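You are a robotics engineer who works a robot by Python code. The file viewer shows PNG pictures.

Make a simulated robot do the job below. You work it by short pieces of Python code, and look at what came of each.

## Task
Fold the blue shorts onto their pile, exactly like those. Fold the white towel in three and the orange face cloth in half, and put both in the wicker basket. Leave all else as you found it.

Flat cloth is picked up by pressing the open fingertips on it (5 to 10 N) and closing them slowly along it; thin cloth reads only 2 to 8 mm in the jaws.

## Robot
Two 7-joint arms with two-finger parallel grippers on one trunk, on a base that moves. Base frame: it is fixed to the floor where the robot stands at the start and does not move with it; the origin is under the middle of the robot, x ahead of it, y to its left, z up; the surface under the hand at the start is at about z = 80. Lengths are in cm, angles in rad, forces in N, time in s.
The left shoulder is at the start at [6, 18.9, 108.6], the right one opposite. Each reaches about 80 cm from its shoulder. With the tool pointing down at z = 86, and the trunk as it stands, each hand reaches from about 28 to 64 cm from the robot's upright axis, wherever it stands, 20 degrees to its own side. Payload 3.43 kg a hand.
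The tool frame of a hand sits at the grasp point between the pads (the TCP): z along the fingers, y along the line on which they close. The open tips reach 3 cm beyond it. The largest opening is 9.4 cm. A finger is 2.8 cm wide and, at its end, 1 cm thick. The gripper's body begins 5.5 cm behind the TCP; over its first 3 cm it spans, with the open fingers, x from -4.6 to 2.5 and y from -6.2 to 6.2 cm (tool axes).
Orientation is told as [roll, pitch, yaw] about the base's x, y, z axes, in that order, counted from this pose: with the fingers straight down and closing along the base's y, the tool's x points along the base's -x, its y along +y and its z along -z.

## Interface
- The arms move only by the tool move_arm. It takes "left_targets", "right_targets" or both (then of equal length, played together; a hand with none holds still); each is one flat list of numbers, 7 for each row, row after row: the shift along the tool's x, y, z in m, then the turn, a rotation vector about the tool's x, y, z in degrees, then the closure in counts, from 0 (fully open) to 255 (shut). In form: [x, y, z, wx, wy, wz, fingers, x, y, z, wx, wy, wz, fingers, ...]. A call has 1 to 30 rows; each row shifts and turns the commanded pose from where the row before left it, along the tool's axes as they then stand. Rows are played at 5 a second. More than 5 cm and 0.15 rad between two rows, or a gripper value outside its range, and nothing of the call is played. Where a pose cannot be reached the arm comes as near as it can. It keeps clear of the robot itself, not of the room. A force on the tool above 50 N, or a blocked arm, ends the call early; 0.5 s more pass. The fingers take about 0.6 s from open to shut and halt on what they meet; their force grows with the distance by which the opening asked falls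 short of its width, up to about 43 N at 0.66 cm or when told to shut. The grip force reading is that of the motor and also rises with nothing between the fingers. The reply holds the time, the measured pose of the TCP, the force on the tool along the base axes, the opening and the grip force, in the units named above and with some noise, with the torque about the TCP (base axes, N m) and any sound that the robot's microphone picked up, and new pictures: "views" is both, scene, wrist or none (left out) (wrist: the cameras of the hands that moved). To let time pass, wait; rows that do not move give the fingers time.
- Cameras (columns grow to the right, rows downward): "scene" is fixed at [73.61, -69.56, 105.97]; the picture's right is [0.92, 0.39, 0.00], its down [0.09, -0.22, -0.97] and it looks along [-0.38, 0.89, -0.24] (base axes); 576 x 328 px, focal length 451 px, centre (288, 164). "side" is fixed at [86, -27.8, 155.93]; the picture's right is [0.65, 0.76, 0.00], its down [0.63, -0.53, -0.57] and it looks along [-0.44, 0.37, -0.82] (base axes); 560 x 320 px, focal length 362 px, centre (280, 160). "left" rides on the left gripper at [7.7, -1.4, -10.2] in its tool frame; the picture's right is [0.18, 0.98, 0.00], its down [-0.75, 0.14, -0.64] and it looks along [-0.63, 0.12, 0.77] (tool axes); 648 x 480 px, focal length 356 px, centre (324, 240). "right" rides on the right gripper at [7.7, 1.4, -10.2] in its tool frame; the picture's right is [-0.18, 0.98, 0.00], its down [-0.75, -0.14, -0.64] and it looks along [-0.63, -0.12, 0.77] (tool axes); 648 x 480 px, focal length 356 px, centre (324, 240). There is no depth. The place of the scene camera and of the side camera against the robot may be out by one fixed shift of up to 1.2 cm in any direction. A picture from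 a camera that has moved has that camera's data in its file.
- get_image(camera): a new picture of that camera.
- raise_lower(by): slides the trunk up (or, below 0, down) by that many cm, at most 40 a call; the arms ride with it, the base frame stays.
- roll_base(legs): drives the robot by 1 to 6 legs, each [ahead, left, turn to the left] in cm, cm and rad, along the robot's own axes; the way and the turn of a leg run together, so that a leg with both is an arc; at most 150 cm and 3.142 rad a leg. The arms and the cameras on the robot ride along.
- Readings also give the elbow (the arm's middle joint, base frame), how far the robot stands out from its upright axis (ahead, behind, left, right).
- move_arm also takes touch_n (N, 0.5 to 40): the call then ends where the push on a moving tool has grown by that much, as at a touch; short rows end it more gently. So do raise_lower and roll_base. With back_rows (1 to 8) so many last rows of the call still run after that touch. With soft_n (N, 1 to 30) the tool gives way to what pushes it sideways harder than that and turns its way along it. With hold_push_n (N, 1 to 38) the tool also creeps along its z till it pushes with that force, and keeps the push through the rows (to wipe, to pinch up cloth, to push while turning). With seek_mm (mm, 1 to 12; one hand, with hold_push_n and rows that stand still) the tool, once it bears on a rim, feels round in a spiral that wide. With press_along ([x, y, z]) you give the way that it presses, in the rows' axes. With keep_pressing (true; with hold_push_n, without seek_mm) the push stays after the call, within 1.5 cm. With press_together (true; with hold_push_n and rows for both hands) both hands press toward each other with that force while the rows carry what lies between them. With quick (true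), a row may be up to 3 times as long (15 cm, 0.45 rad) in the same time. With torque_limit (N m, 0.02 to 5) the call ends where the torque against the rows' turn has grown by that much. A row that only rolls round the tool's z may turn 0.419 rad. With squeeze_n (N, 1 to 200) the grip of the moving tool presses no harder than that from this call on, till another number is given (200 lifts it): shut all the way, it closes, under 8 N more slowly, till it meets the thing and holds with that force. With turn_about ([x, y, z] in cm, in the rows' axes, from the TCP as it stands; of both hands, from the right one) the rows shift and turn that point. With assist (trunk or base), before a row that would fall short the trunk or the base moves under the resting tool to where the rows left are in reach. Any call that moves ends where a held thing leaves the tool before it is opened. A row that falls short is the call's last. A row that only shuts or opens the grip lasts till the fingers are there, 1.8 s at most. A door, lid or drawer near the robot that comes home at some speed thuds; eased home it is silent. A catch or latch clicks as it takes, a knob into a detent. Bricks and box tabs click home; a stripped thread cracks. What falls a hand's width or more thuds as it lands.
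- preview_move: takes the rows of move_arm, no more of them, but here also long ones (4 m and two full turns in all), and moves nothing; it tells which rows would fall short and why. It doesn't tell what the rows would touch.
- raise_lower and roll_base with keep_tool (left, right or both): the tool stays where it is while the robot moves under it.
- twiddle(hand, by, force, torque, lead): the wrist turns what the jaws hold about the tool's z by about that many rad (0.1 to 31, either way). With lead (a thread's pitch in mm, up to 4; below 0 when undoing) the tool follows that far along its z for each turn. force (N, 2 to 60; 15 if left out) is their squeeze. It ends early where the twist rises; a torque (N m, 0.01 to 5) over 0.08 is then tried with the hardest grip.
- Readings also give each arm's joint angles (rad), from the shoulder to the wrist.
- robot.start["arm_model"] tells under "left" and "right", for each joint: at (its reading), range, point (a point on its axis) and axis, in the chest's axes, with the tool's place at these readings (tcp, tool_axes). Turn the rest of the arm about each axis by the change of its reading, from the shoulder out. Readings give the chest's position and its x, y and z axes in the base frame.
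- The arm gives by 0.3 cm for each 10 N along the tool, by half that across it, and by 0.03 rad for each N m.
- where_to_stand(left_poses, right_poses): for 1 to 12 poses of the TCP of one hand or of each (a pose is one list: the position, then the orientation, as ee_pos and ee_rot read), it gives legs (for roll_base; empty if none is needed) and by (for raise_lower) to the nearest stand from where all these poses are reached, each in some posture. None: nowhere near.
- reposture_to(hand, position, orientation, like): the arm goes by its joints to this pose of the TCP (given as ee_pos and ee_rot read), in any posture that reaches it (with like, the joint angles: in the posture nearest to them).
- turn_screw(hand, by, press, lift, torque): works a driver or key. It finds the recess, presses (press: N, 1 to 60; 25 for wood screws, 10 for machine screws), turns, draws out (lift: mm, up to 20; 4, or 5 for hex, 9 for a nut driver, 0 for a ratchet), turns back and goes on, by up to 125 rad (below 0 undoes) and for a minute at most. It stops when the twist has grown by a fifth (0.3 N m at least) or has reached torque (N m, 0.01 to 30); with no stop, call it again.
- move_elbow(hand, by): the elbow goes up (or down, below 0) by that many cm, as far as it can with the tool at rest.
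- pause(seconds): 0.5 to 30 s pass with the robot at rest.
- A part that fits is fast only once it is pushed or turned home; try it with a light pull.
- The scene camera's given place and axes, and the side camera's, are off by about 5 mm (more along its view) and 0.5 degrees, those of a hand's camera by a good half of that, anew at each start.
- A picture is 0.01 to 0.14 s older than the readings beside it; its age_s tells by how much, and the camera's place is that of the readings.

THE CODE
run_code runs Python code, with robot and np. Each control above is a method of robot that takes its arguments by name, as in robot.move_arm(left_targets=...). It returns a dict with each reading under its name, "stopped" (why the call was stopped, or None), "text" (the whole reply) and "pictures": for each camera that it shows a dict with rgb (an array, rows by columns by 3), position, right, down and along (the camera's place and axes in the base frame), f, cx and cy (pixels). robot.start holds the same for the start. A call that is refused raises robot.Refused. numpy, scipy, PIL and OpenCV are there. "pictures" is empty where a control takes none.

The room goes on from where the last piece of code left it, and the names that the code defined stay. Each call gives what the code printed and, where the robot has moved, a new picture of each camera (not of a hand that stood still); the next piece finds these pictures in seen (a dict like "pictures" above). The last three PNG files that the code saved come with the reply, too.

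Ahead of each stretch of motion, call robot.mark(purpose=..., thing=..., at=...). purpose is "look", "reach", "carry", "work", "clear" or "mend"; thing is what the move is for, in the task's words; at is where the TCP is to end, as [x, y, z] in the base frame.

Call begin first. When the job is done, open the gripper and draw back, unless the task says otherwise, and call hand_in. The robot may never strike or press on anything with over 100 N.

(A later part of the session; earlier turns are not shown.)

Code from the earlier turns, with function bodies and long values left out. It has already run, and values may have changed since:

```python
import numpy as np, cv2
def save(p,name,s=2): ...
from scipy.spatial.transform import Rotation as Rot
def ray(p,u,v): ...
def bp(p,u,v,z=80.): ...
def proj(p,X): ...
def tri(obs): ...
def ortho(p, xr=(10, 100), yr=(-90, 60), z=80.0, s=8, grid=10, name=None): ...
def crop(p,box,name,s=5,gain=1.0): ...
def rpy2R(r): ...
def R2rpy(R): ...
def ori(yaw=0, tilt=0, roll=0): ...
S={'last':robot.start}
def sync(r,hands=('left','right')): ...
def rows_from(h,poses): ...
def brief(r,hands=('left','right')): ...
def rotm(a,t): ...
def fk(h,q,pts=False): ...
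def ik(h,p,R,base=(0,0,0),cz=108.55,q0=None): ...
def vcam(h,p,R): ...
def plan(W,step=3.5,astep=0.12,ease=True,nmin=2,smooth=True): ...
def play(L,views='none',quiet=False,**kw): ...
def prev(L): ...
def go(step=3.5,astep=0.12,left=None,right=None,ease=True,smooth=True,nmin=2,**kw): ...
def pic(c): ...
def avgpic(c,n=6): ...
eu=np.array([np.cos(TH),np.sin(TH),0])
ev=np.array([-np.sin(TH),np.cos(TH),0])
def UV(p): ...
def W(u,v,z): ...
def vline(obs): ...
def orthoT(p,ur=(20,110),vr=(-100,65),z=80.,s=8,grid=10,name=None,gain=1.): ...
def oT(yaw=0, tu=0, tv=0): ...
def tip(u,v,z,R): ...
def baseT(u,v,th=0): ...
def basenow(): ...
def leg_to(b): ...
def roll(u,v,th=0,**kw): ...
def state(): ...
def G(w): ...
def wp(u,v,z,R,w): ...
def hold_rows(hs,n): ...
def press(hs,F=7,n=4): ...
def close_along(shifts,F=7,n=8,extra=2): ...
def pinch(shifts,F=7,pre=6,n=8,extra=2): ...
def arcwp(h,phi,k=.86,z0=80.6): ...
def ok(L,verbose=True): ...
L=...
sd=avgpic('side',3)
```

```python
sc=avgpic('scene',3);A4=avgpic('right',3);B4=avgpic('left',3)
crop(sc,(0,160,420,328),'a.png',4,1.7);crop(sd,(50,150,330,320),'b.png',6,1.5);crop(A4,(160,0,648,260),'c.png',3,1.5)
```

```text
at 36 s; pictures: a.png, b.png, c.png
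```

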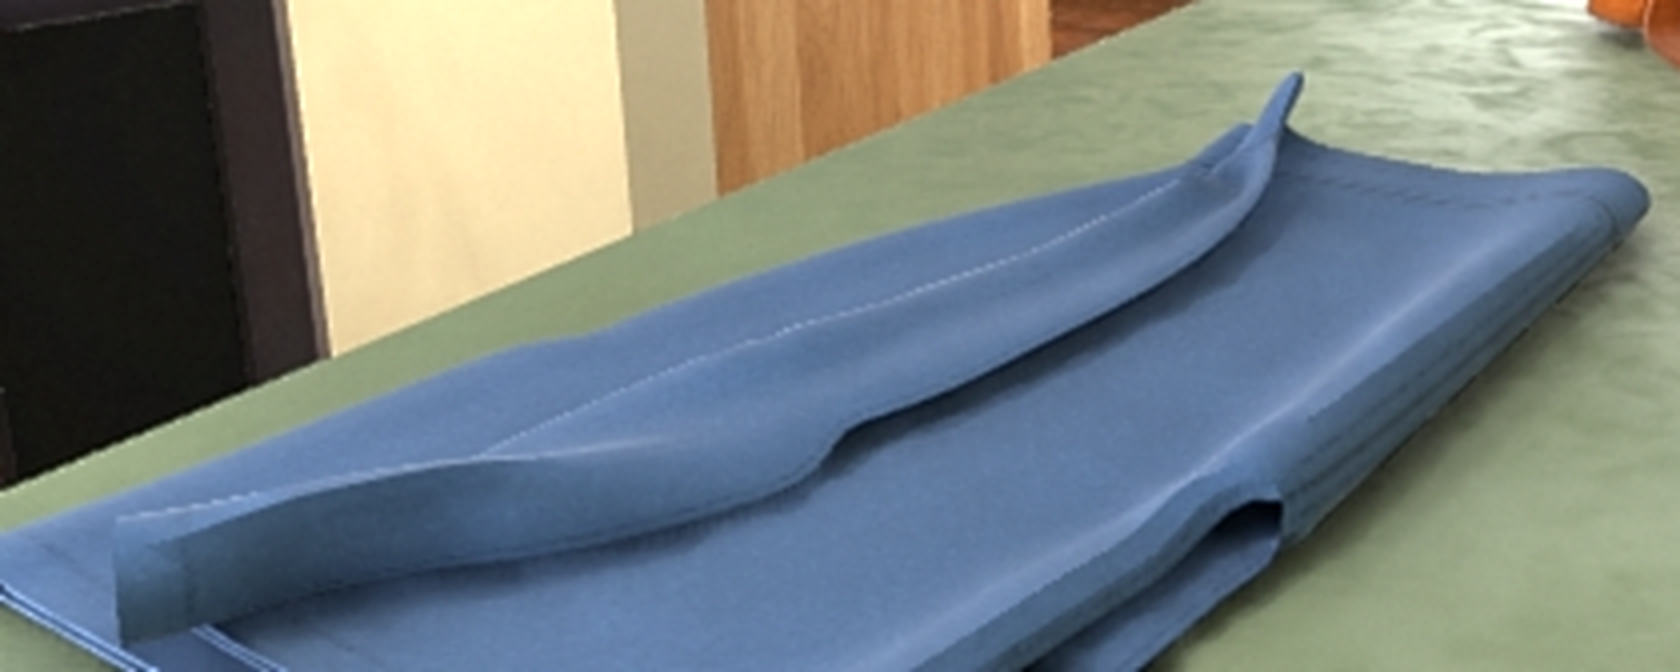

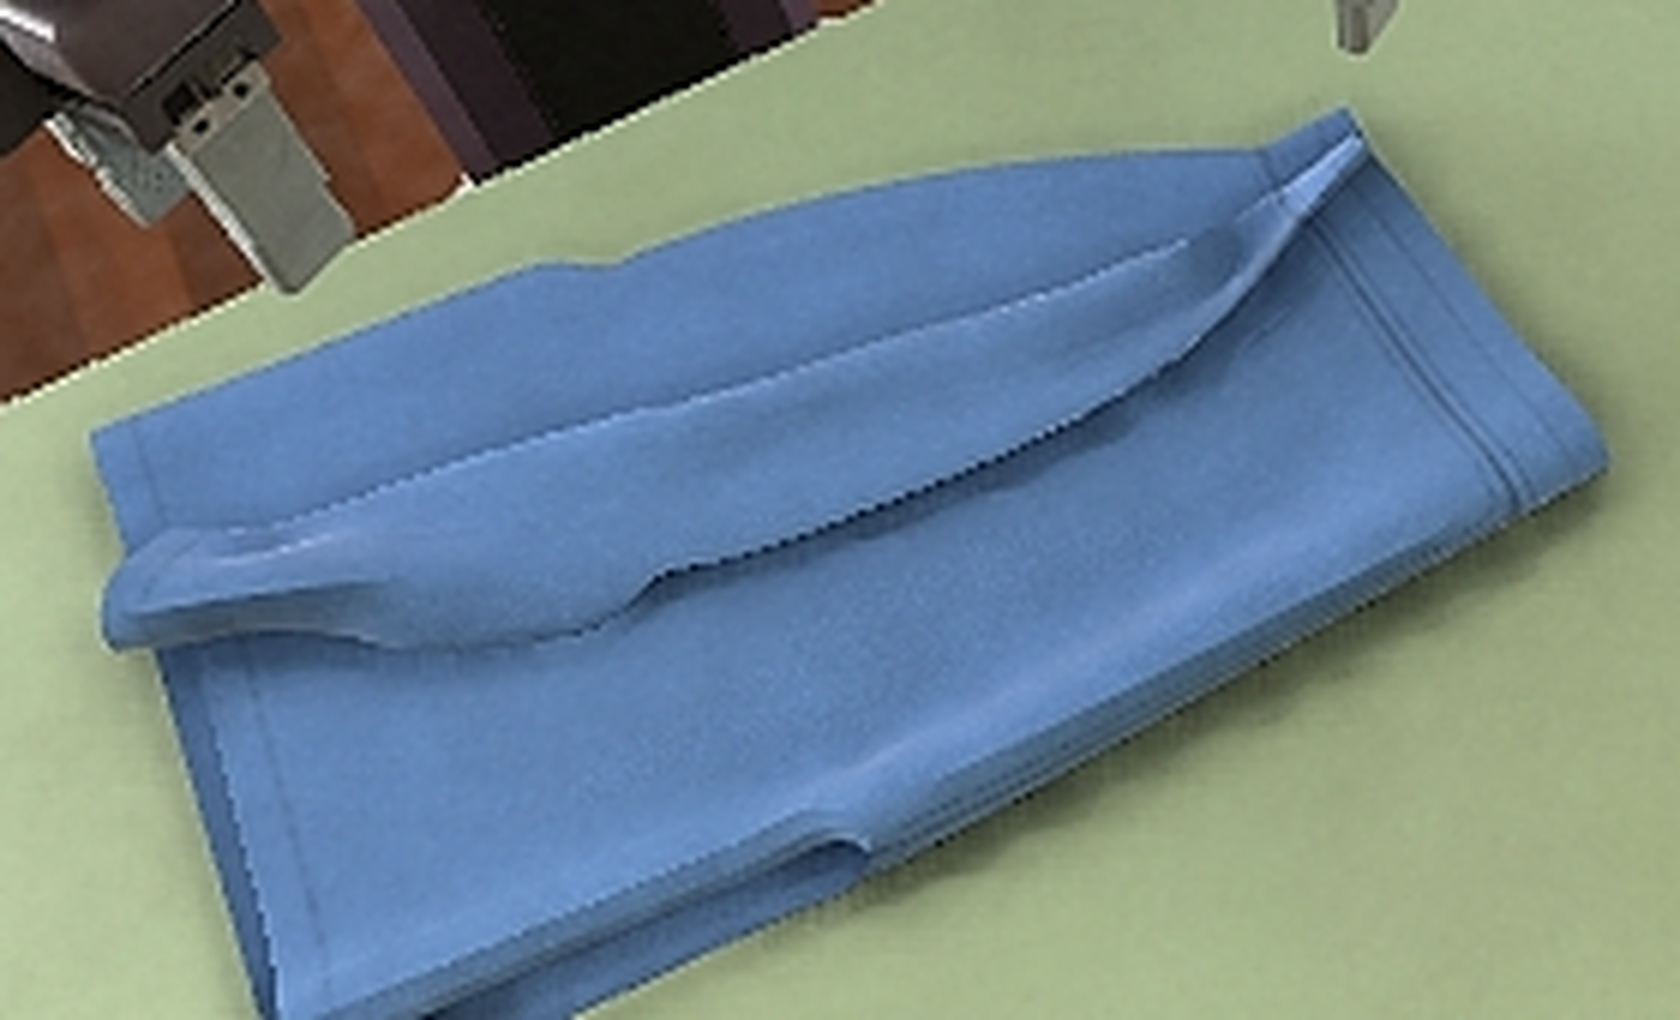

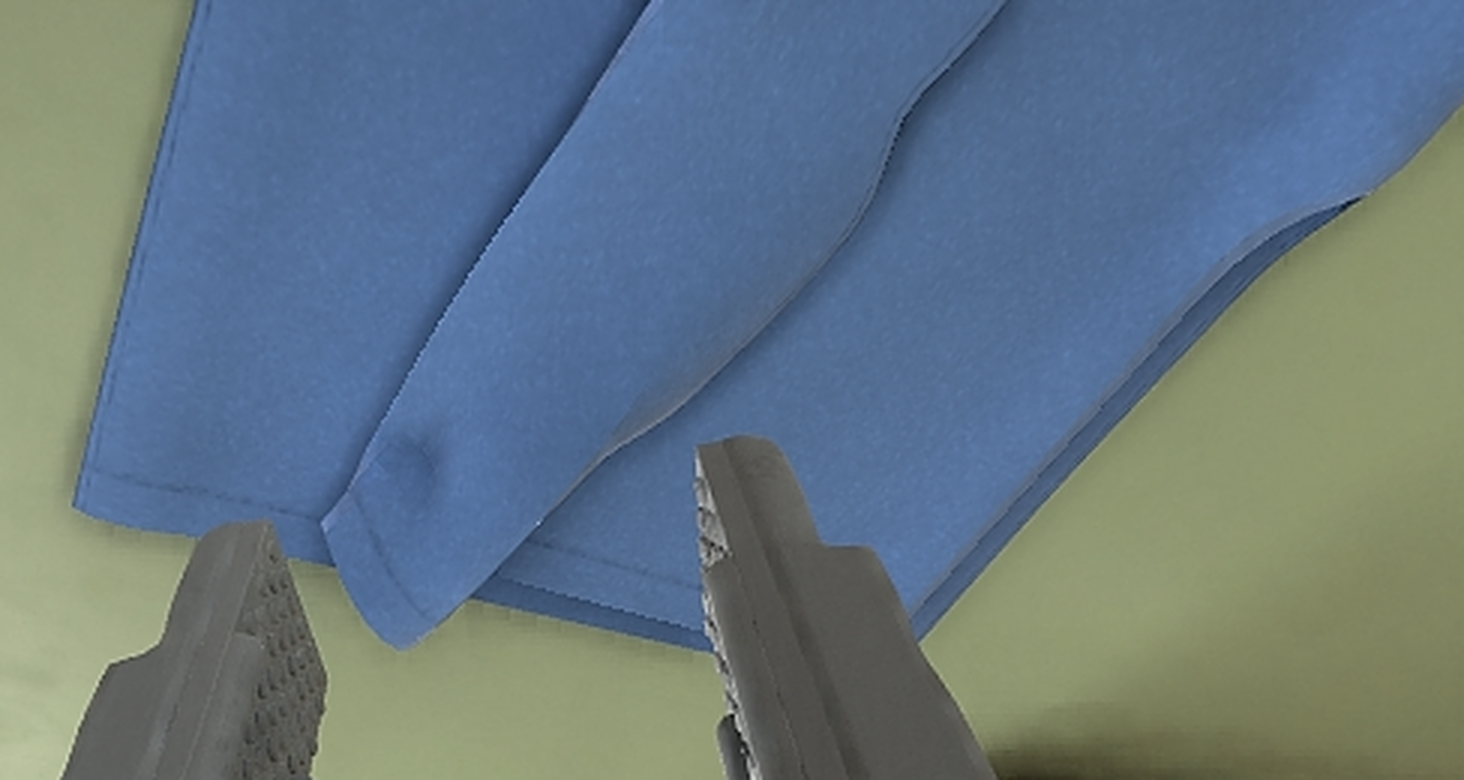

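```python
for n,o in dict(notch=[(sc,845/4,160+432/4),(sd,50+662/6,150+575/6),(A4,160+903/3,118/3)],crotch=[(sc,1280/4,160+500/4),(sd,50+870/6,150+848/6),(A4,160+1365/3,197/3)],
  waisttip=[(sc,1298/4,160+73/4),(sd,50+1362/6,150+140/6),(B4,340,26)],hemlow=[(sd,50+90/6,150+437/6),(A4,160+75/3,508/3)]).items():
    X,e=tri(o);print(n,UV(X),e)
# height of the top layer: the hem's line seen by the side camera and by the scene camera
for z in (80.3,80.6,80.9,81.2): print(z,UV(bp(sd,50+230/6,150+765/6,z)),UV(bp(sc,240/4,160+652/4,z)),'| lower',UV(bp(sd,50+190/6,150+765/6,z)),UV(bp(sc,100/4,160+645/4,z)))
```

```text
notch [ 50.4 -21.9  81.5] [[0.5, -0.8], [-1.7, 1.2], [1.2, -5.8]]
crotch [ 63.3 -19.5  82. ] [[-0.0, -1.2], [-1.7, 1.7], [2.3, -5.5]]
waisttip [49.4  8.7 84.5] [[-1.7, 0.9], [0.2, -0.7], [4.5, 3.5]]
hemlow [ 33.3 -37.9  81.1] [[-1.3, -0.2], [1.9, -2.6]]
80.3 [ 48.2 -36.8  80.3] [ 43.7 -36.6  80.3] | lower [ 47.5 -38.   80.3] [ 40.5 -38.2  80.3]
80.6 [ 48.4 -36.7  80.6] [ 44.1 -36.9  80.6] | lower [ 47.6 -37.9  80.6] [ 41.  -38.5  80.6]
80.9 [ 48.5 -36.7  80.9] [ 44.6 -37.2  80.9] | lower [ 47.8 -37.8  80.9] [ 41.5 -38.7  80.9]
81.2 [ 48.7 -36.6  81.2] [ 45.1 -37.4  81.2] | lower [ 48.  -37.7  81.2] [ 42.  -38.9  81.2]
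at 36 s; pictures: none, as the robot has not moved
```

```python
sync(S['last']);Rv=oT(0)
L1=plan({'left':[wp(55.5,-2.5,87,oT(-10),9),wp(56.2,-3,81.3,Rv,9.4)],'right':[wp(54,-24,87,oT(-10),9),wp(55.2,-23.5,80.9,Rv,9.4)]},step=3.2)
robot.mark(purpose='mend',thing='blue shorts',at=W(37,-23.5,85).tolist())
if ok(L1):
    r=play(L1,quiet=True);state();sync(r)
    L=plan({'left':[wp(48,-3,81.3,Rv,9.4),wp(43,-3,81.5,Rv,9.4),wp(39.5,-3,82.5,Rv,9.4)],'right':[wp(46,-23.5,80.9,Rv,9.4),wp(40,-23.5,81.1,Rv,9.4),wp(36,-23.5,82.1,Rv,9.4)]},step=1.6)
    if ok(L): r=play(L,quiet=True);state();print(r['stopped'])
sd=avgpic('side',3)
orthoT(sd,vr=(-45,20),ur=(28,75),z=81,s=18,name='a.png',gain=1.3,grid=5)
```

```text
11 rows: every row is in reach
left tcp [56.2 -3.  84.3] tip [56.2 -3.  81.3] w 9.35 F [0.2, 0.1, -0.1] gf 0.1
right tcp [ 55.2 -23.5  83.9] tip [ 55.2 -23.5  80.9] w 9.31 F [-0.3, -0.1, 0.1] gf 0.0
chest [4.88, -15.05, 109.14]
14 rows: every row is in reach
left tcp [39.5 -3.  85.5] tip [39.5 -3.  82.5] w 9.35 F [0.2, -0.1, -0.2] gf 0.2
right tcp [ 36.  -23.6  85. ] tip [ 36.  -23.6  82. ] w 9.31 F [0.3, -0.2, 0.0] gf 0.0
chest [4.74, -15.03, 109.12]
None
at 42 s; pictures: scene, right, left, side, a.png
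```

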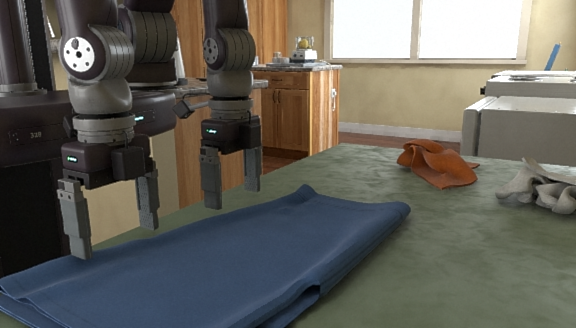

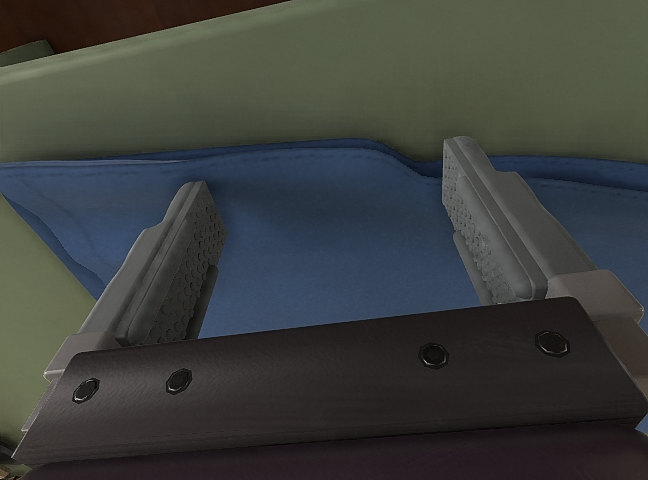

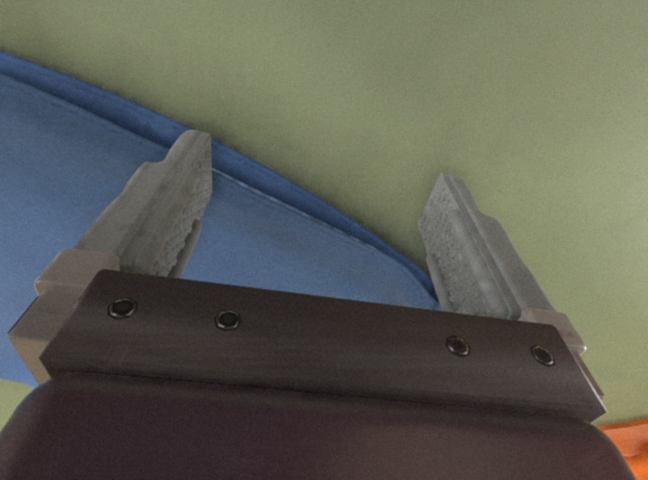

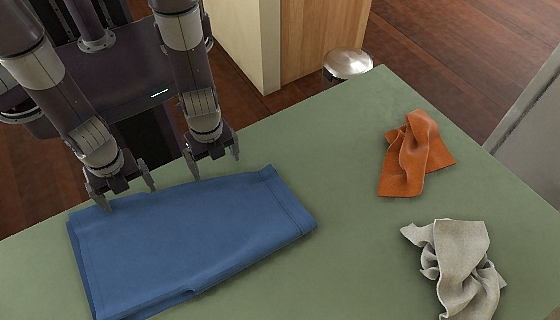

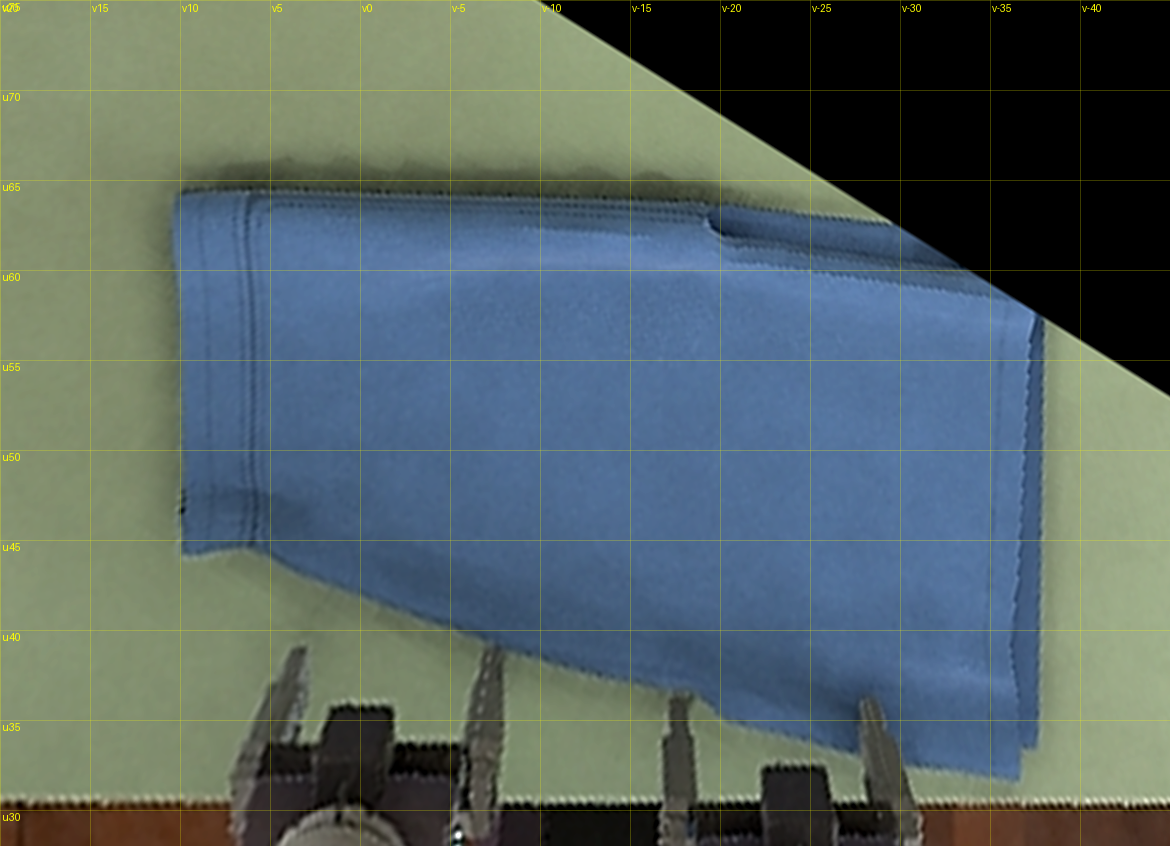

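```python
def seg_d(a,b,c,d):
    t=np.linspace(0,1,15)[:,None];A=a+(b-a)*t;B=c+(d-c)*t
    return np.linalg.norm(A[:,None]-B[None],axis=2).min()
def armd(ql,qr):
    pl,_,a=fk('left',ql,True);pr,_,b=fk('right',qr,True);a=a[1:]+[pl];b=b[1:]+[pr]
    return min(seg_d(a[i],a[i+1],b[j],b[j+1]) for i in range(6) for j in range(6))
def chk(base,cz,**kw):
    q={}
    for h,(u,v,z,R) in kw.items():
        q[h],e=ik(h,tip(u,v,z,R),R,baseT(*base),cz);print('  ',base,h,u,v,z,'err',round(e,2),q[h].round(2))
    if len(q)==2: print('   arm gap',round(armd(q['left'],q['right']),1))
for b in [(10,-10),(11,-13)]:
    chk(b,109,right=(52.5,6,80.5,oT(0)));chk(b,109,right=(52.5,-16,98,oT(0,0,20)));chk(b,109,right=(52.5,-37,83,oT(0,0,48)))
    chk(b,109,left=(59.5,-18,81,oT(0)),right=(40.5,-18,81,oT(0)))
for b in [(10,-38)]:
    chk(b,109,left=(52.5,6,80.5,oT(0)));chk(b,109,left=(52.5,-16,98,oT(0,0,20)));chk(b,109,left=(52.5,-37,83,oT(0,0,48)))
    chk(b,109,left=(59.5,-18,81,oT(0)),right=(40.5,-18,81,oT(0)))
```

```text
(10, -10) right 52.5 6 80.5 err 0.0 [-0.76  1.    0.14  1.23  0.    0.77  0.76]
   (10, -10) right 52.5 -16 98 err 0.0 [-0.13  0.26  0.26  1.82  0.49  0.82 -0.21]
   (10, -10) right 52.5 -37 83 err 4.13 [ 0.59  1.1  -0.21  1.92  0.82  0.94 -1.26]
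   (10, -10) left 59.5 -18 81 err 0.0 [-0.55  1.    0.16  1.17  0.    0.81  0.55]
   (10, -10) right 40.5 -18 81 err 0.0 [-0.42  0.3   0.64  2.06  0.    0.14  0.41]
   arm gap 11.6
   (11, -13) right 52.5 6 80.5 err 0.0 [-0.82  1.06  0.11  1.16  0.    0.82  0.82]
   (11, -13) right 52.5 -16 98 err 0.0 [-0.22  0.25  0.26  1.84  0.5   0.78 -0.14]
   (11, -13) right 52.5 -37 83 err 2.77 [ 0.55  1.09 -0.21  1.97  0.86  0.94 -1.29]
   (11, -13) left 59.5 -18 81 err 0.0 [-0.51  0.91  0.22  1.29  0.    0.72  0.51]
   (11, -13) right 40.5 -18 81 err 0.0 [-0.53  0.31  0.63  2.05  0.    0.15  0.53]
   arm gap 11.4
   (10, -38) left 52.5 6 80.5 err 0.0 [ 0.6   0.76  0.33  1.47 -0.    0.58 -0.6 ]
   (10, -38) left 52.5 -16 98 err 0.0 [-0.13  0.24  0.3   1.79 -0.45  0.91  0.43]
   (10, -38) left 52.5 -37 83 err 7.88 [-0.74  1.13 -0.21  1.8  -0.69  0.94  1.26]
   (10, -38) left 59.5 -18 81 err 0.0 [ 0.02  0.73  0.34  1.5  -0.    0.57 -0.02]
   (10, -38) right 40.5 -18 81 err 0.0 [-1.01  0.83  0.25  1.44  0.    0.63  1.01]
   arm gap 9.3
at 42 s; pictures: none, as the robot has not moved
```

```python
for b in [(11,-13),(14,-15),(14,-18,),(13,-15,10),(12,-16,15)]:
  for cz in (109,116):
    e0=ik('right',tip(52.5,6,80.5,oT(0)),oT(0),baseT(*b),cz)[1]
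    es=[round(ik('right',tip(52.5,-37,83,oT(0,0,t)),oT(0,0,t),baseT(*b),cz)[1],1) for t in(35,40,45,50)]
    ql,el=ik('left',tip(59.5,-18,81,oT(0)),oT(0),baseT(*b),cz);qr,er=ik('right',tip(40.5,-18,81,oT(0)),oT(0),baseT(*b),cz)
    print(b,cz,round(e0,1),es,round(el,1),round(er,1),round(armd(ql,qr),1))
```

```text
(11, -13) 109 0.0 [np.float64(0.0), np.float64(0.0), np.float64(1.6), np.float64(3.5)] 0.0 0.0 11.4
(11, -13) 116 0.0 [np.float64(0.0), np.float64(0.0), np.float64(0.3), np.float64(2.3)] 0.0 0.0 8.8
(14, -15) 109 0.0 [np.float64(0.0), np.float64(0.0), np.float64(0.0), np.float64(1.9)] 0.0 0.0 11.3
(14, -15) 116 0.0 [np.float64(0.0), np.float64(0.0), np.float64(0.0), np.float64(0.6)] 0.0 0.0 8.7
(14, -18) 109 0.0 [np.float64(0.0), np.float64(0.0), np.float64(0.0), np.float64(1.0)] 0.0 0.0 11.3
(14, -18) 116 0.0 [np.float64(0.0), np.float64(0.0), np.float64(0.0), np.float64(0.0)] 0.0 0.0 9.1
(13, -15, 10) 109 0.0 [np.float64(0.0), np.float64(0.0), np.float64(0.0), np.float64(1.6)] 0.0 0.0 9.5
(13, -15, 10) 116 0.0 [np.float64(0.0), np.float64(0.0), np.float64(0.0), np.float64(0.2)] 0.0 0.0 6.8
(12, -16, 15) 109 0.0 [np.float64(0.0), np.float64(0.0), np.float64(0.0), np.float64(1.4)] 0.0 0.0 8.1
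(12, -16, 15) 116 0.0 [np.float64(0.0), np.float64(0.0), np.float64(0.0), np.float64(0.0)] 0.0 0.0 6.3
at 42 s; pictures: none, as the robot has not moved
```

```python
sync(S['last'])
L=plan({'left':[wp(39,5,91,oT(0),9.4),wp(39,25,97,oT(0),6)],'right':[wp(38,-17,89,oT(0),8),wp(46.8,6.5,88,oT(0),5.5)]},step=3.8)
robot.mark(purpose='reach',thing='blue shorts',at=W(52.5,5.7,84).tolist())
if ok(L):
    r=play(L,quiet=True);r=roll(12.5,-15);state()
A5=avgpic('right',3);sd=avgpic('side',3)
orthoT(A5,vr=(-15,20),ur=(38,72),z=81,s=24,name='a.png',gain=1.4,grid=5)
```

```text
12 rows: every row is in reach
base uv [ 12.4 -15.3   0. ] -0.2 stopped None t 47.3
left tcp [ 44.8  24.1 100. ] tip [44.8 24.1 97.1] w 5.93 F [0.2, 0.2, -0.1] gf 0.0
right tcp [52.2  5.6 91.2] tip [52.3  5.6 88.2] w 5.51 F [-0.2, 0.1, 0.3] gf 0.1
chest [10.17, -16.43, 108.78]
at 47 s; pictures: scene, right, left, side, a.png
```

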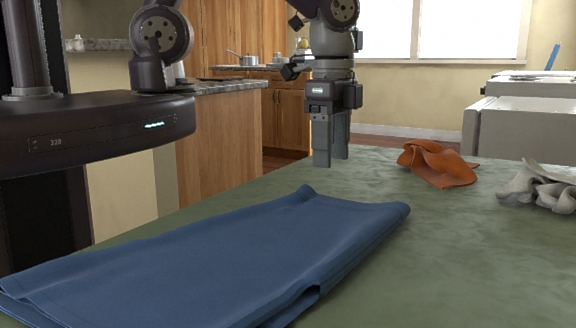

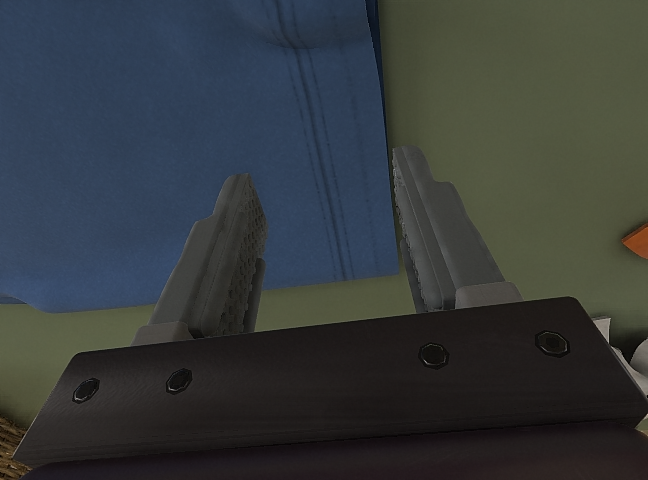

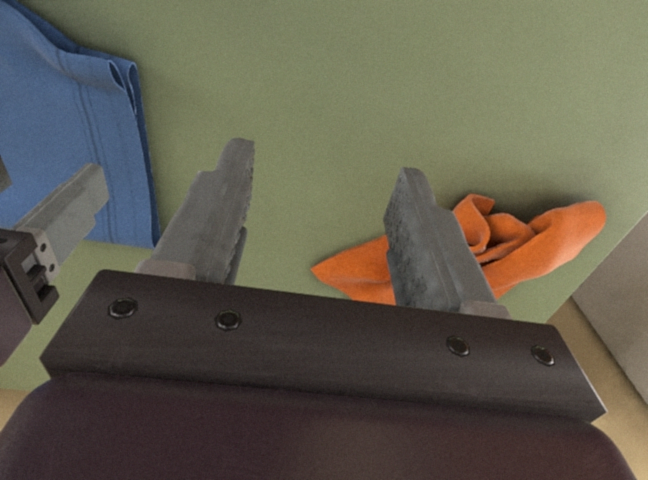

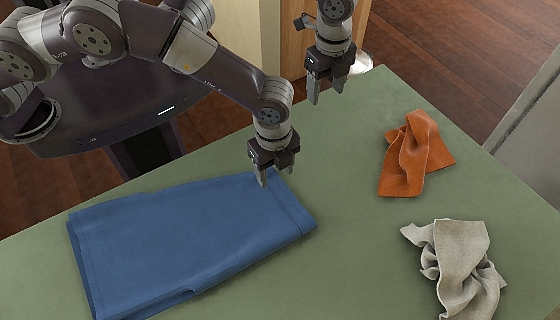

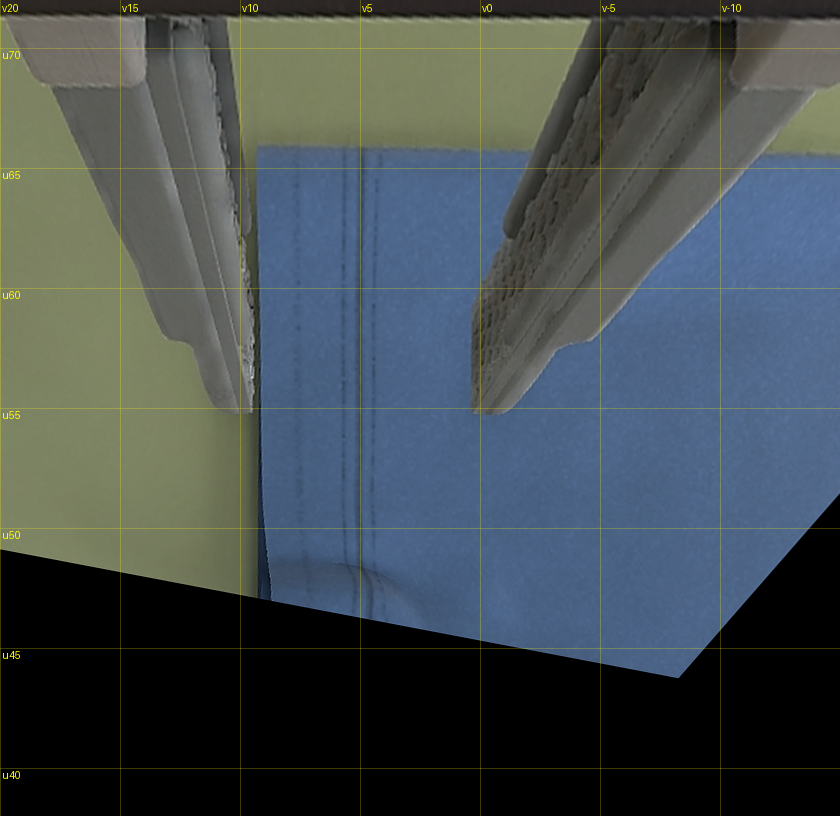

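```python
sync(S['last'])
go(right=[wp(53.3,5.0,81.3,oT(0),5.5)],step=2.8,quiet=True);sync(S['last'])
r=pinch({'right':-2.1*ev},F=8,pre=7,n=9);state();print(r['stopped'],r['clock'])
```

```text
left tcp [ 44.8  24.1 100. ] tip [44.8 24.1 97. ] w 5.93 F [0.2, 0.0, 0.1] gf 0.0
right tcp [53.5  3.1 83.6] tip [53.5  3.1 80.6] w 0.57 F [0.3, 2.6, 8.1] gf 6.6
chest [10.15, -16.43, 108.78]
None 52.4
at 52 s; pictures: scene, right, side
```

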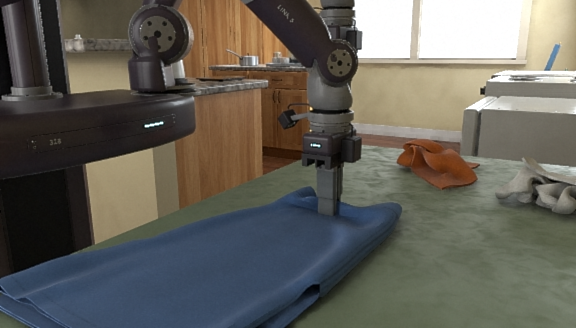

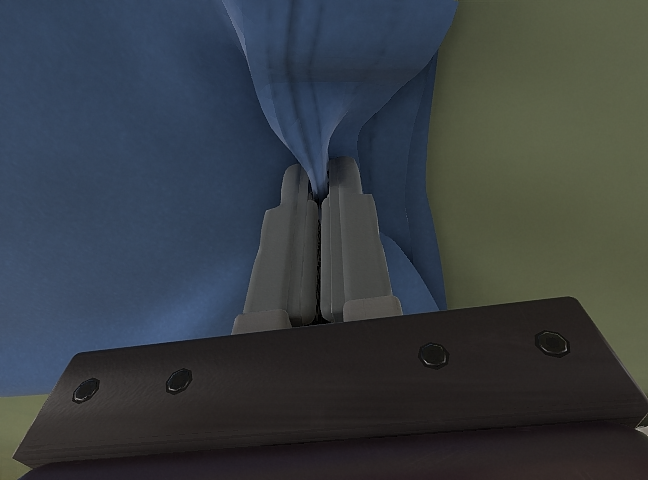

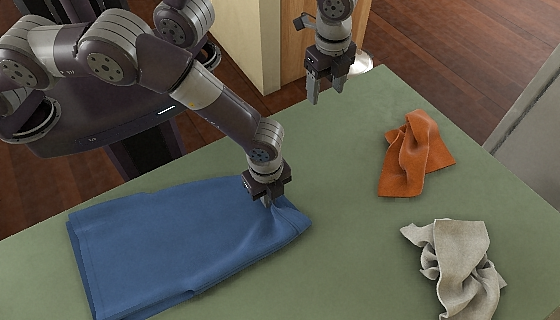

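```python
A5=avgpic('right',4);B5=avgpic('left',4);sd=avgpic('side',3)
crop(A5,(200,0,500,330),'a.png',4,2.0);crop(B5,(0,0,240,300),'b.png',4,1.3);crop(sd,(220,150,330,260),'c.png',9,1.6)
```

```text
at 52 s; pictures: a.png, b.png, c.png
```

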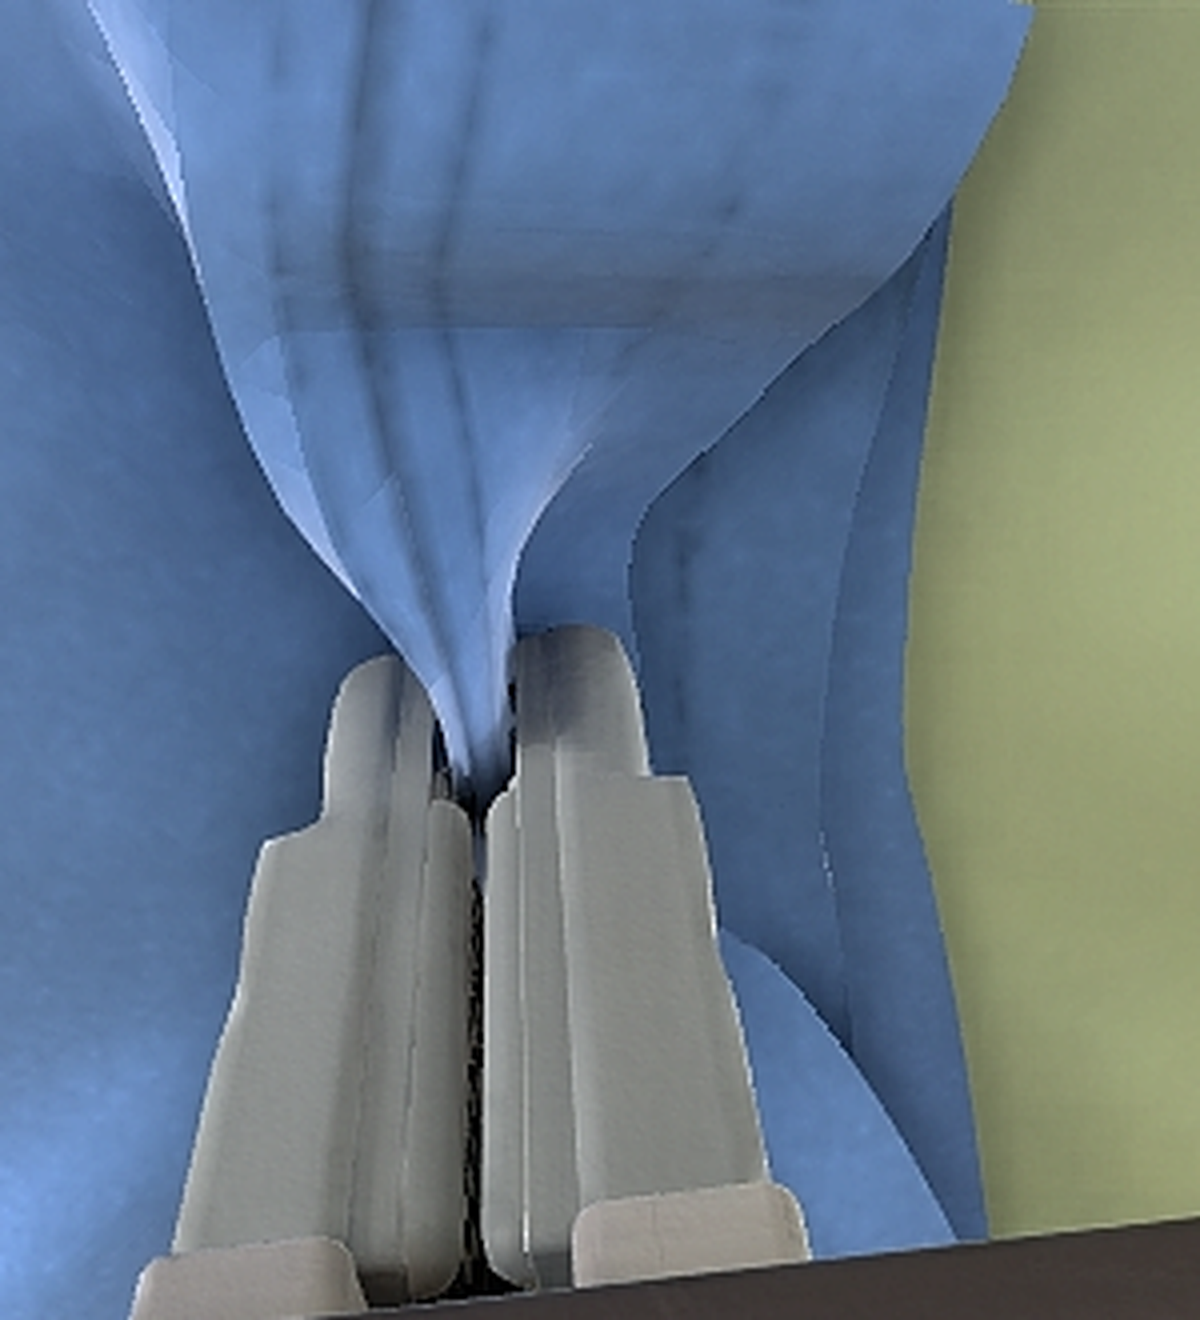

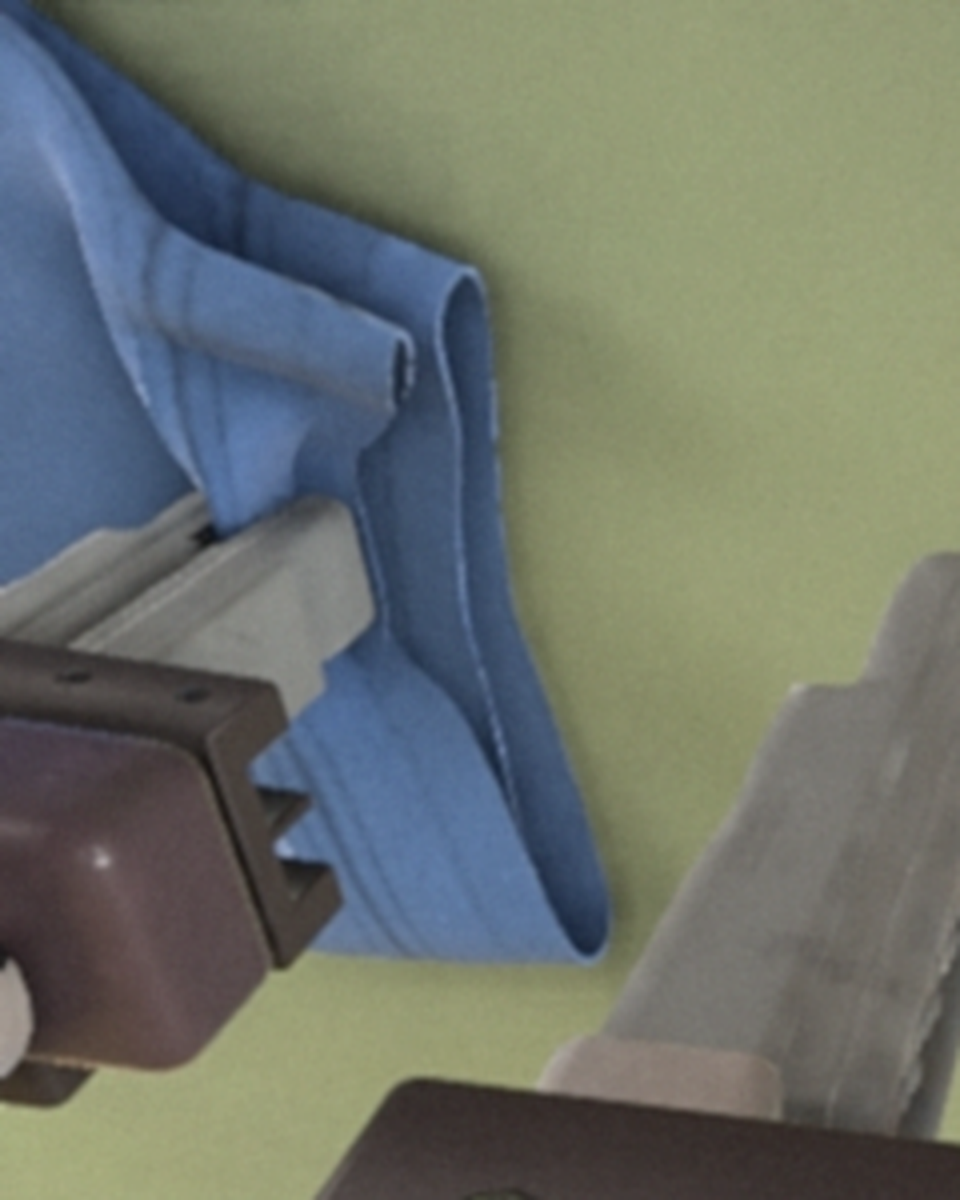

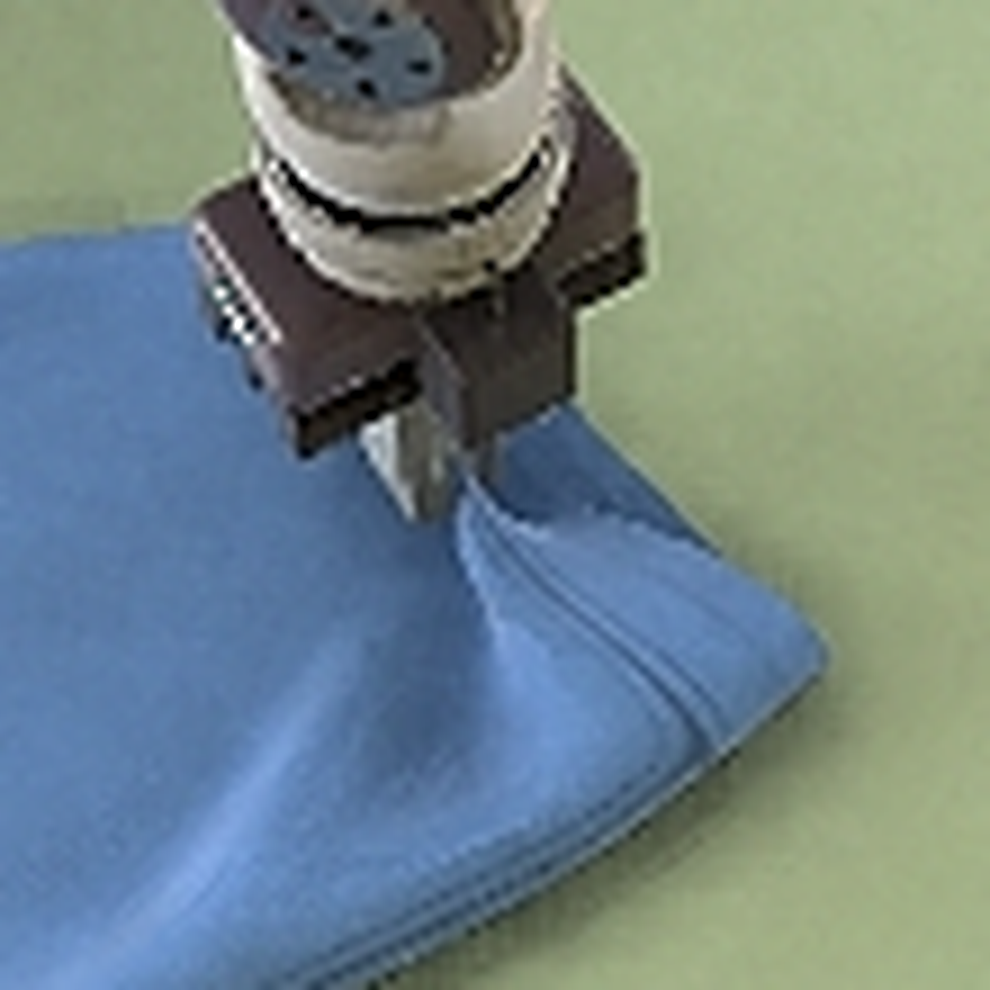

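```python
def edge_pose(Pin,w,yaw=0,side=1,dz=.75,tmax=18):
    # Pin: pad edge of the finger that stays on the cloth; the other finger (side=+1: tool +y) stands dz lower
    t=min(np.degrees(np.arcsin(min(1,dz/(w+.7)))),tmax) if dz>0 else 0
    Rb=oT(yaw);y=Rb[:,1]*side
    R=Rot.from_rotvec(np.cross(y,[0,0,-1.])*np.radians(t)).as_matrix()@Rb
    return (np.array(Pin)+R[:,1]*side*w/2-3*R[:,2],R,G(w))
sync(S['last'])
Pin=W(53.5,2.7,80.65)
Lr=[edge_pose(Pin,w,dz=d) for w,d in[(1.2,0),(2.2,0),(3.3,0),(4.4,0),(5.5,.05),(6.5,.2),(7.3,.4),(7.5,.6),(7.5,.7)]]
print([ (UV(p+3*R[:,2]+R[:,1]*3.75)).tolist() for p,R,g in Lr[-1:]])
robot.mark(purpose='mend',thing='blue shorts',at=Lr[-1][0].tolist())
if ok({'right':Lr}): r=play({'right':Lr},quiet=True);state()
B5=avgpic('left',3);crop(B5,(0,0,240,300),'b.png',3,1.3)
```

```text
[[53.5, 10.2, 80.0]]
9 rows: every row is in reach
left tcp [ 44.8  24.1 100. ] tip [44.8 24.1 97. ] w 5.93 F [0.1, -0.1, -0.2] gf 0.0
right tcp [53.4  6.4 83.2] tip [53.4  6.2 80.3] w 7.33 F [4.9, -1.4, 7.5] gf 0.2
chest [10.16, -16.49, 108.81]
at 54 s; pictures: scene, right, side, b.png
```

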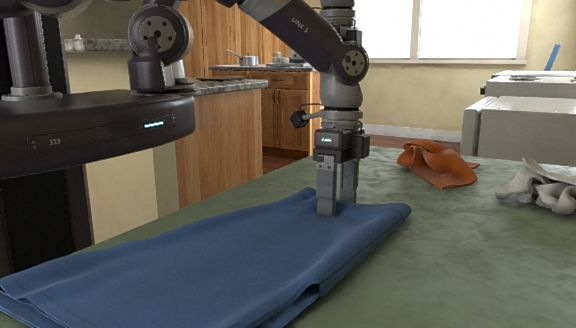

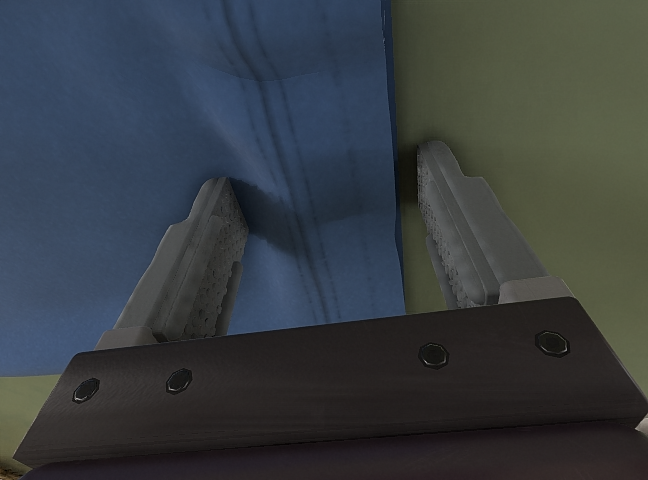

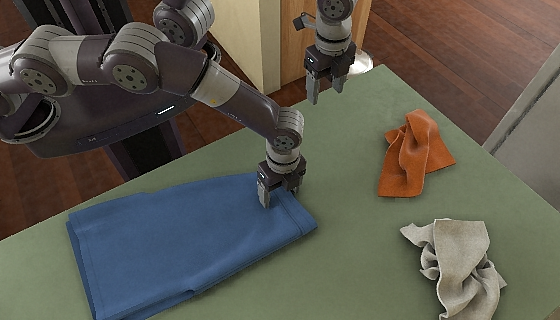

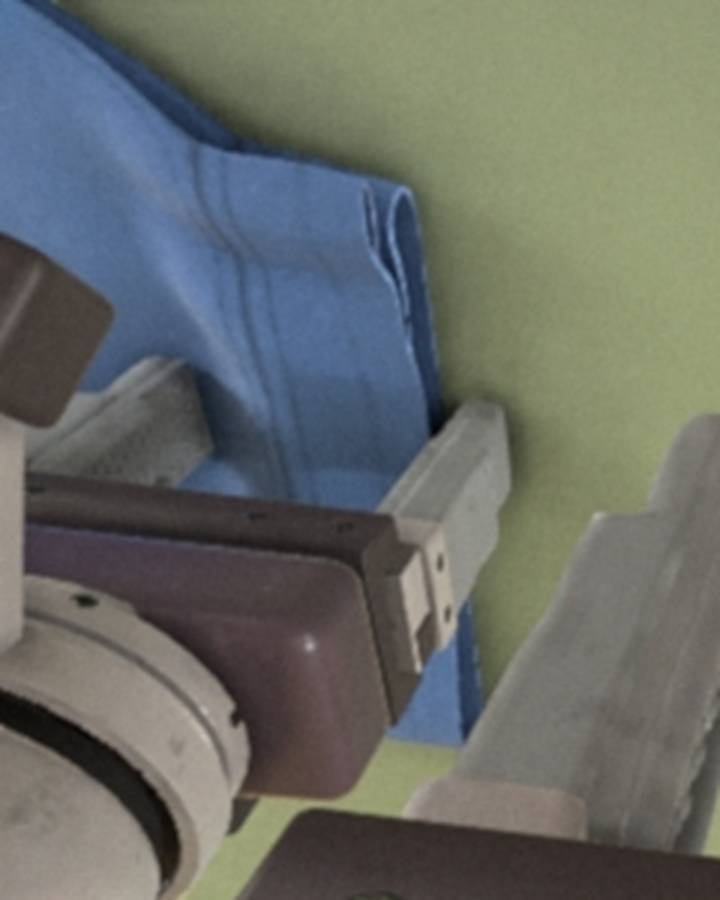

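```python
def tq(h):
    r=S['last'];T=np.array(r[h+'_ft_torque']);F=np.array(r[h+'_force']);print(h,'F uvz',UV(F),'T uvz',np.round([T@eu,T@ev,T[2]],2))
tq('right');brief(S['last'],['right'])
```

```text
right F uvz [ 5.  -0.7  7.5] T uvz [ 0.36 -0.05 -0.18]
t 54.3 stopped None
  right [53.75, -1.2, 83.25] [-3.7, -0.8, -8.2] F [4.9, -1.4, 7.5] w 7.33 gf 0.2 q [-0.878, 1.162, 0.042, 1.023, -0.063, 0.953, 0.913]
at 54 s; pictures: none, as the robot has not moved
```

```python
Pin=W(53.4,2.6,80.6)
for b in [(12.4,-15.3),(15,-15.3),(14,-11)]:
  for cz in (108.8,115,121,127):
    print(b,cz,[round(float(ik('right',*edge_pose(Pin,w,dz=.62,tmax=15)[:2],baseT(*b),cz)[1]),1) for w in(7.3,5,3,2,1)],
      'end',[round(float(ik('right',tip(52.5,-37,83,oT(0,0,t)),oT(0,0,t),baseT(*b),cz)[1]),1) for t in(35,45)])
Lr=[edge_pose(Pin,w,dz=.62,tmax=15) for w in np.linspace(6.7,1,10)]
sync(S['last']);ok({'right':Lr})
```

```text
(12.4, -15.3) 108.8 [0.7, 0.8, 1.5, 2.6, 3.0] end [0.0, 0.4]
(12.4, -15.3) 115 [0.0, 0.0, 0.7, 1.8, 2.2] end [0.0, 0.0]
(12.4, -15.3) 121 [0.0, 0.0, 0.5, 1.6, 1.9] end [0.0, 0.0]
(12.4, -15.3) 127 [0.6, 0.6, 1.1, 2.1, 2.4] end [0.0, 0.0]
(15, -15.3) 108.8 [0.0, 0.0, 0.7, 1.8, 2.2] end [0.0, 0.0]
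(15, -15.3) 115 [0.0, 0.0, 0.0, 0.9, 1.3] end [0.0, 0.0]
(15, -15.3) 121 [0.0, 0.0, 0.0, 0.6, 1.0] end [0.0, 0.0]
(15, -15.3) 127 [0.0, 0.0, 0.0, 1.0, 1.4] end [0.0, 0.0]
(14, -11) 108.8 [0.0, 0.0, 0.0, 0.2, 0.6] end [0.0, 1.4]
(14, -11) 115 [0.0, 0.0, 0.0, 0.0, 0.0] end [0.0, 0.1]
(14, -11) 121 [0.0, 0.0, 0.0, 0.0, 0.0] end [0.0, 0.0]
(14, -11) 127 [0.0, 0.0, 0.0, 2.1, 0.0] end [0.0, 0.0]
10 rows: every row is in reach
at 54 s; pictures: scene, side
```

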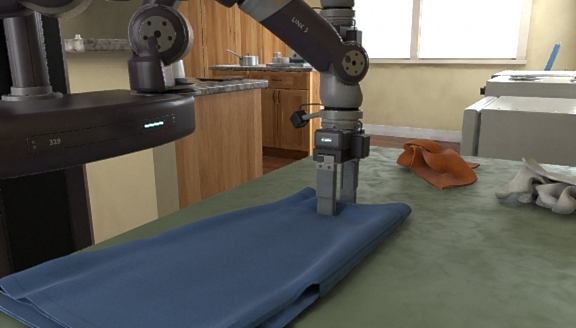

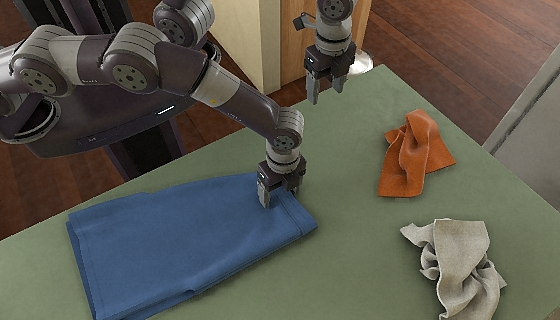

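```python
r=roll(13.6,-10.5,keep_tool='both');state();tq('right')
Pin=W(53.4,2.6,80.55)
ws=list(np.linspace(7.3,0.9,13))
Lr=[edge_pose(Pin,7.3,dz=.62,tmax=14)]*3+[edge_pose(Pin,w,dz=.62,tmax=14) for w in ws[1:]]
p,R,g=Lr[-1];Lr+=[(p,R,255)]*3
print(np.round(np.array(rows_from('right',Lr)).reshape(-1,7)[:2],4))
robot.mark(purpose='reach',thing='blue shorts',at=p.tolist())
if ok({'right':Lr}): r=play({'right':Lr},hold_push_n=8,quiet=True);state();tq('right');brief(r,['right'])
A5=avgpic('right',3);B5=avgpic('left',3);crop(A5,(200,0,500,330),'a.png',3,2.0);crop(B5,(0,0,240,300),'b.png',3,1.3)
```

```text
base uv [ 13.5 -10.2   0. ] -0.2 stopped None t 56.0
left tcp [ 44.8  24.  100. ] tip [44.8 24.  97. ] w 5.93 F [0.3, 0.4, -0.1] gf 0.1
right tcp [53.3  6.2 83.3] tip [53.4  6.1 80.3] w 7.52 F [1.9, -5.9, 10.0] gf 0.1
chest [12.04, -11.98, 108.78]
right F uvz [ 2.7 -5.6 10. ] T uvz [ 0.22  0.1  -0.06]
[[-7.00000e-04  2.30000e-03  1.00000e-04  7.20800e-01  6.30200e-01
  -2.37000e-02  5.69681e+01]
 [ 0.00000e+00  0.00000e+00  0.00000e+00  0.00000e+00  0.00000e+00
   0.00000e+00  5.69681e+01]]
18 rows: every row is in reach
left tcp [ 44.8  24.1 100. ] tip [44.8 24.1 97. ] w 5.93 F [0.1, 0.0, -0.2] gf 0.0
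right tcp [53.4  3.9 83.3] tip [53.4  3.2 80.4] w 0.95 F [0.3, 1.2, 7.7] gf 42.9
chest [12.02, -11.87, 108.79]
right F uvz [0.1 1.2 7.7] T uvz [ 0.07 -0.04  0.01]
t 59.8 stopped None
  right [53.42, -3.67, 83.32] [-13.9, -0.3, -8.0] F [0.3, 1.2, 7.7] w 0.95 gf 42.9 q [-0.841, 1.019, 0.131, 1.229, -0.202, 0.949, 0.974]
at 60 s; pictures: scene, right, side, a.png, b.png
```

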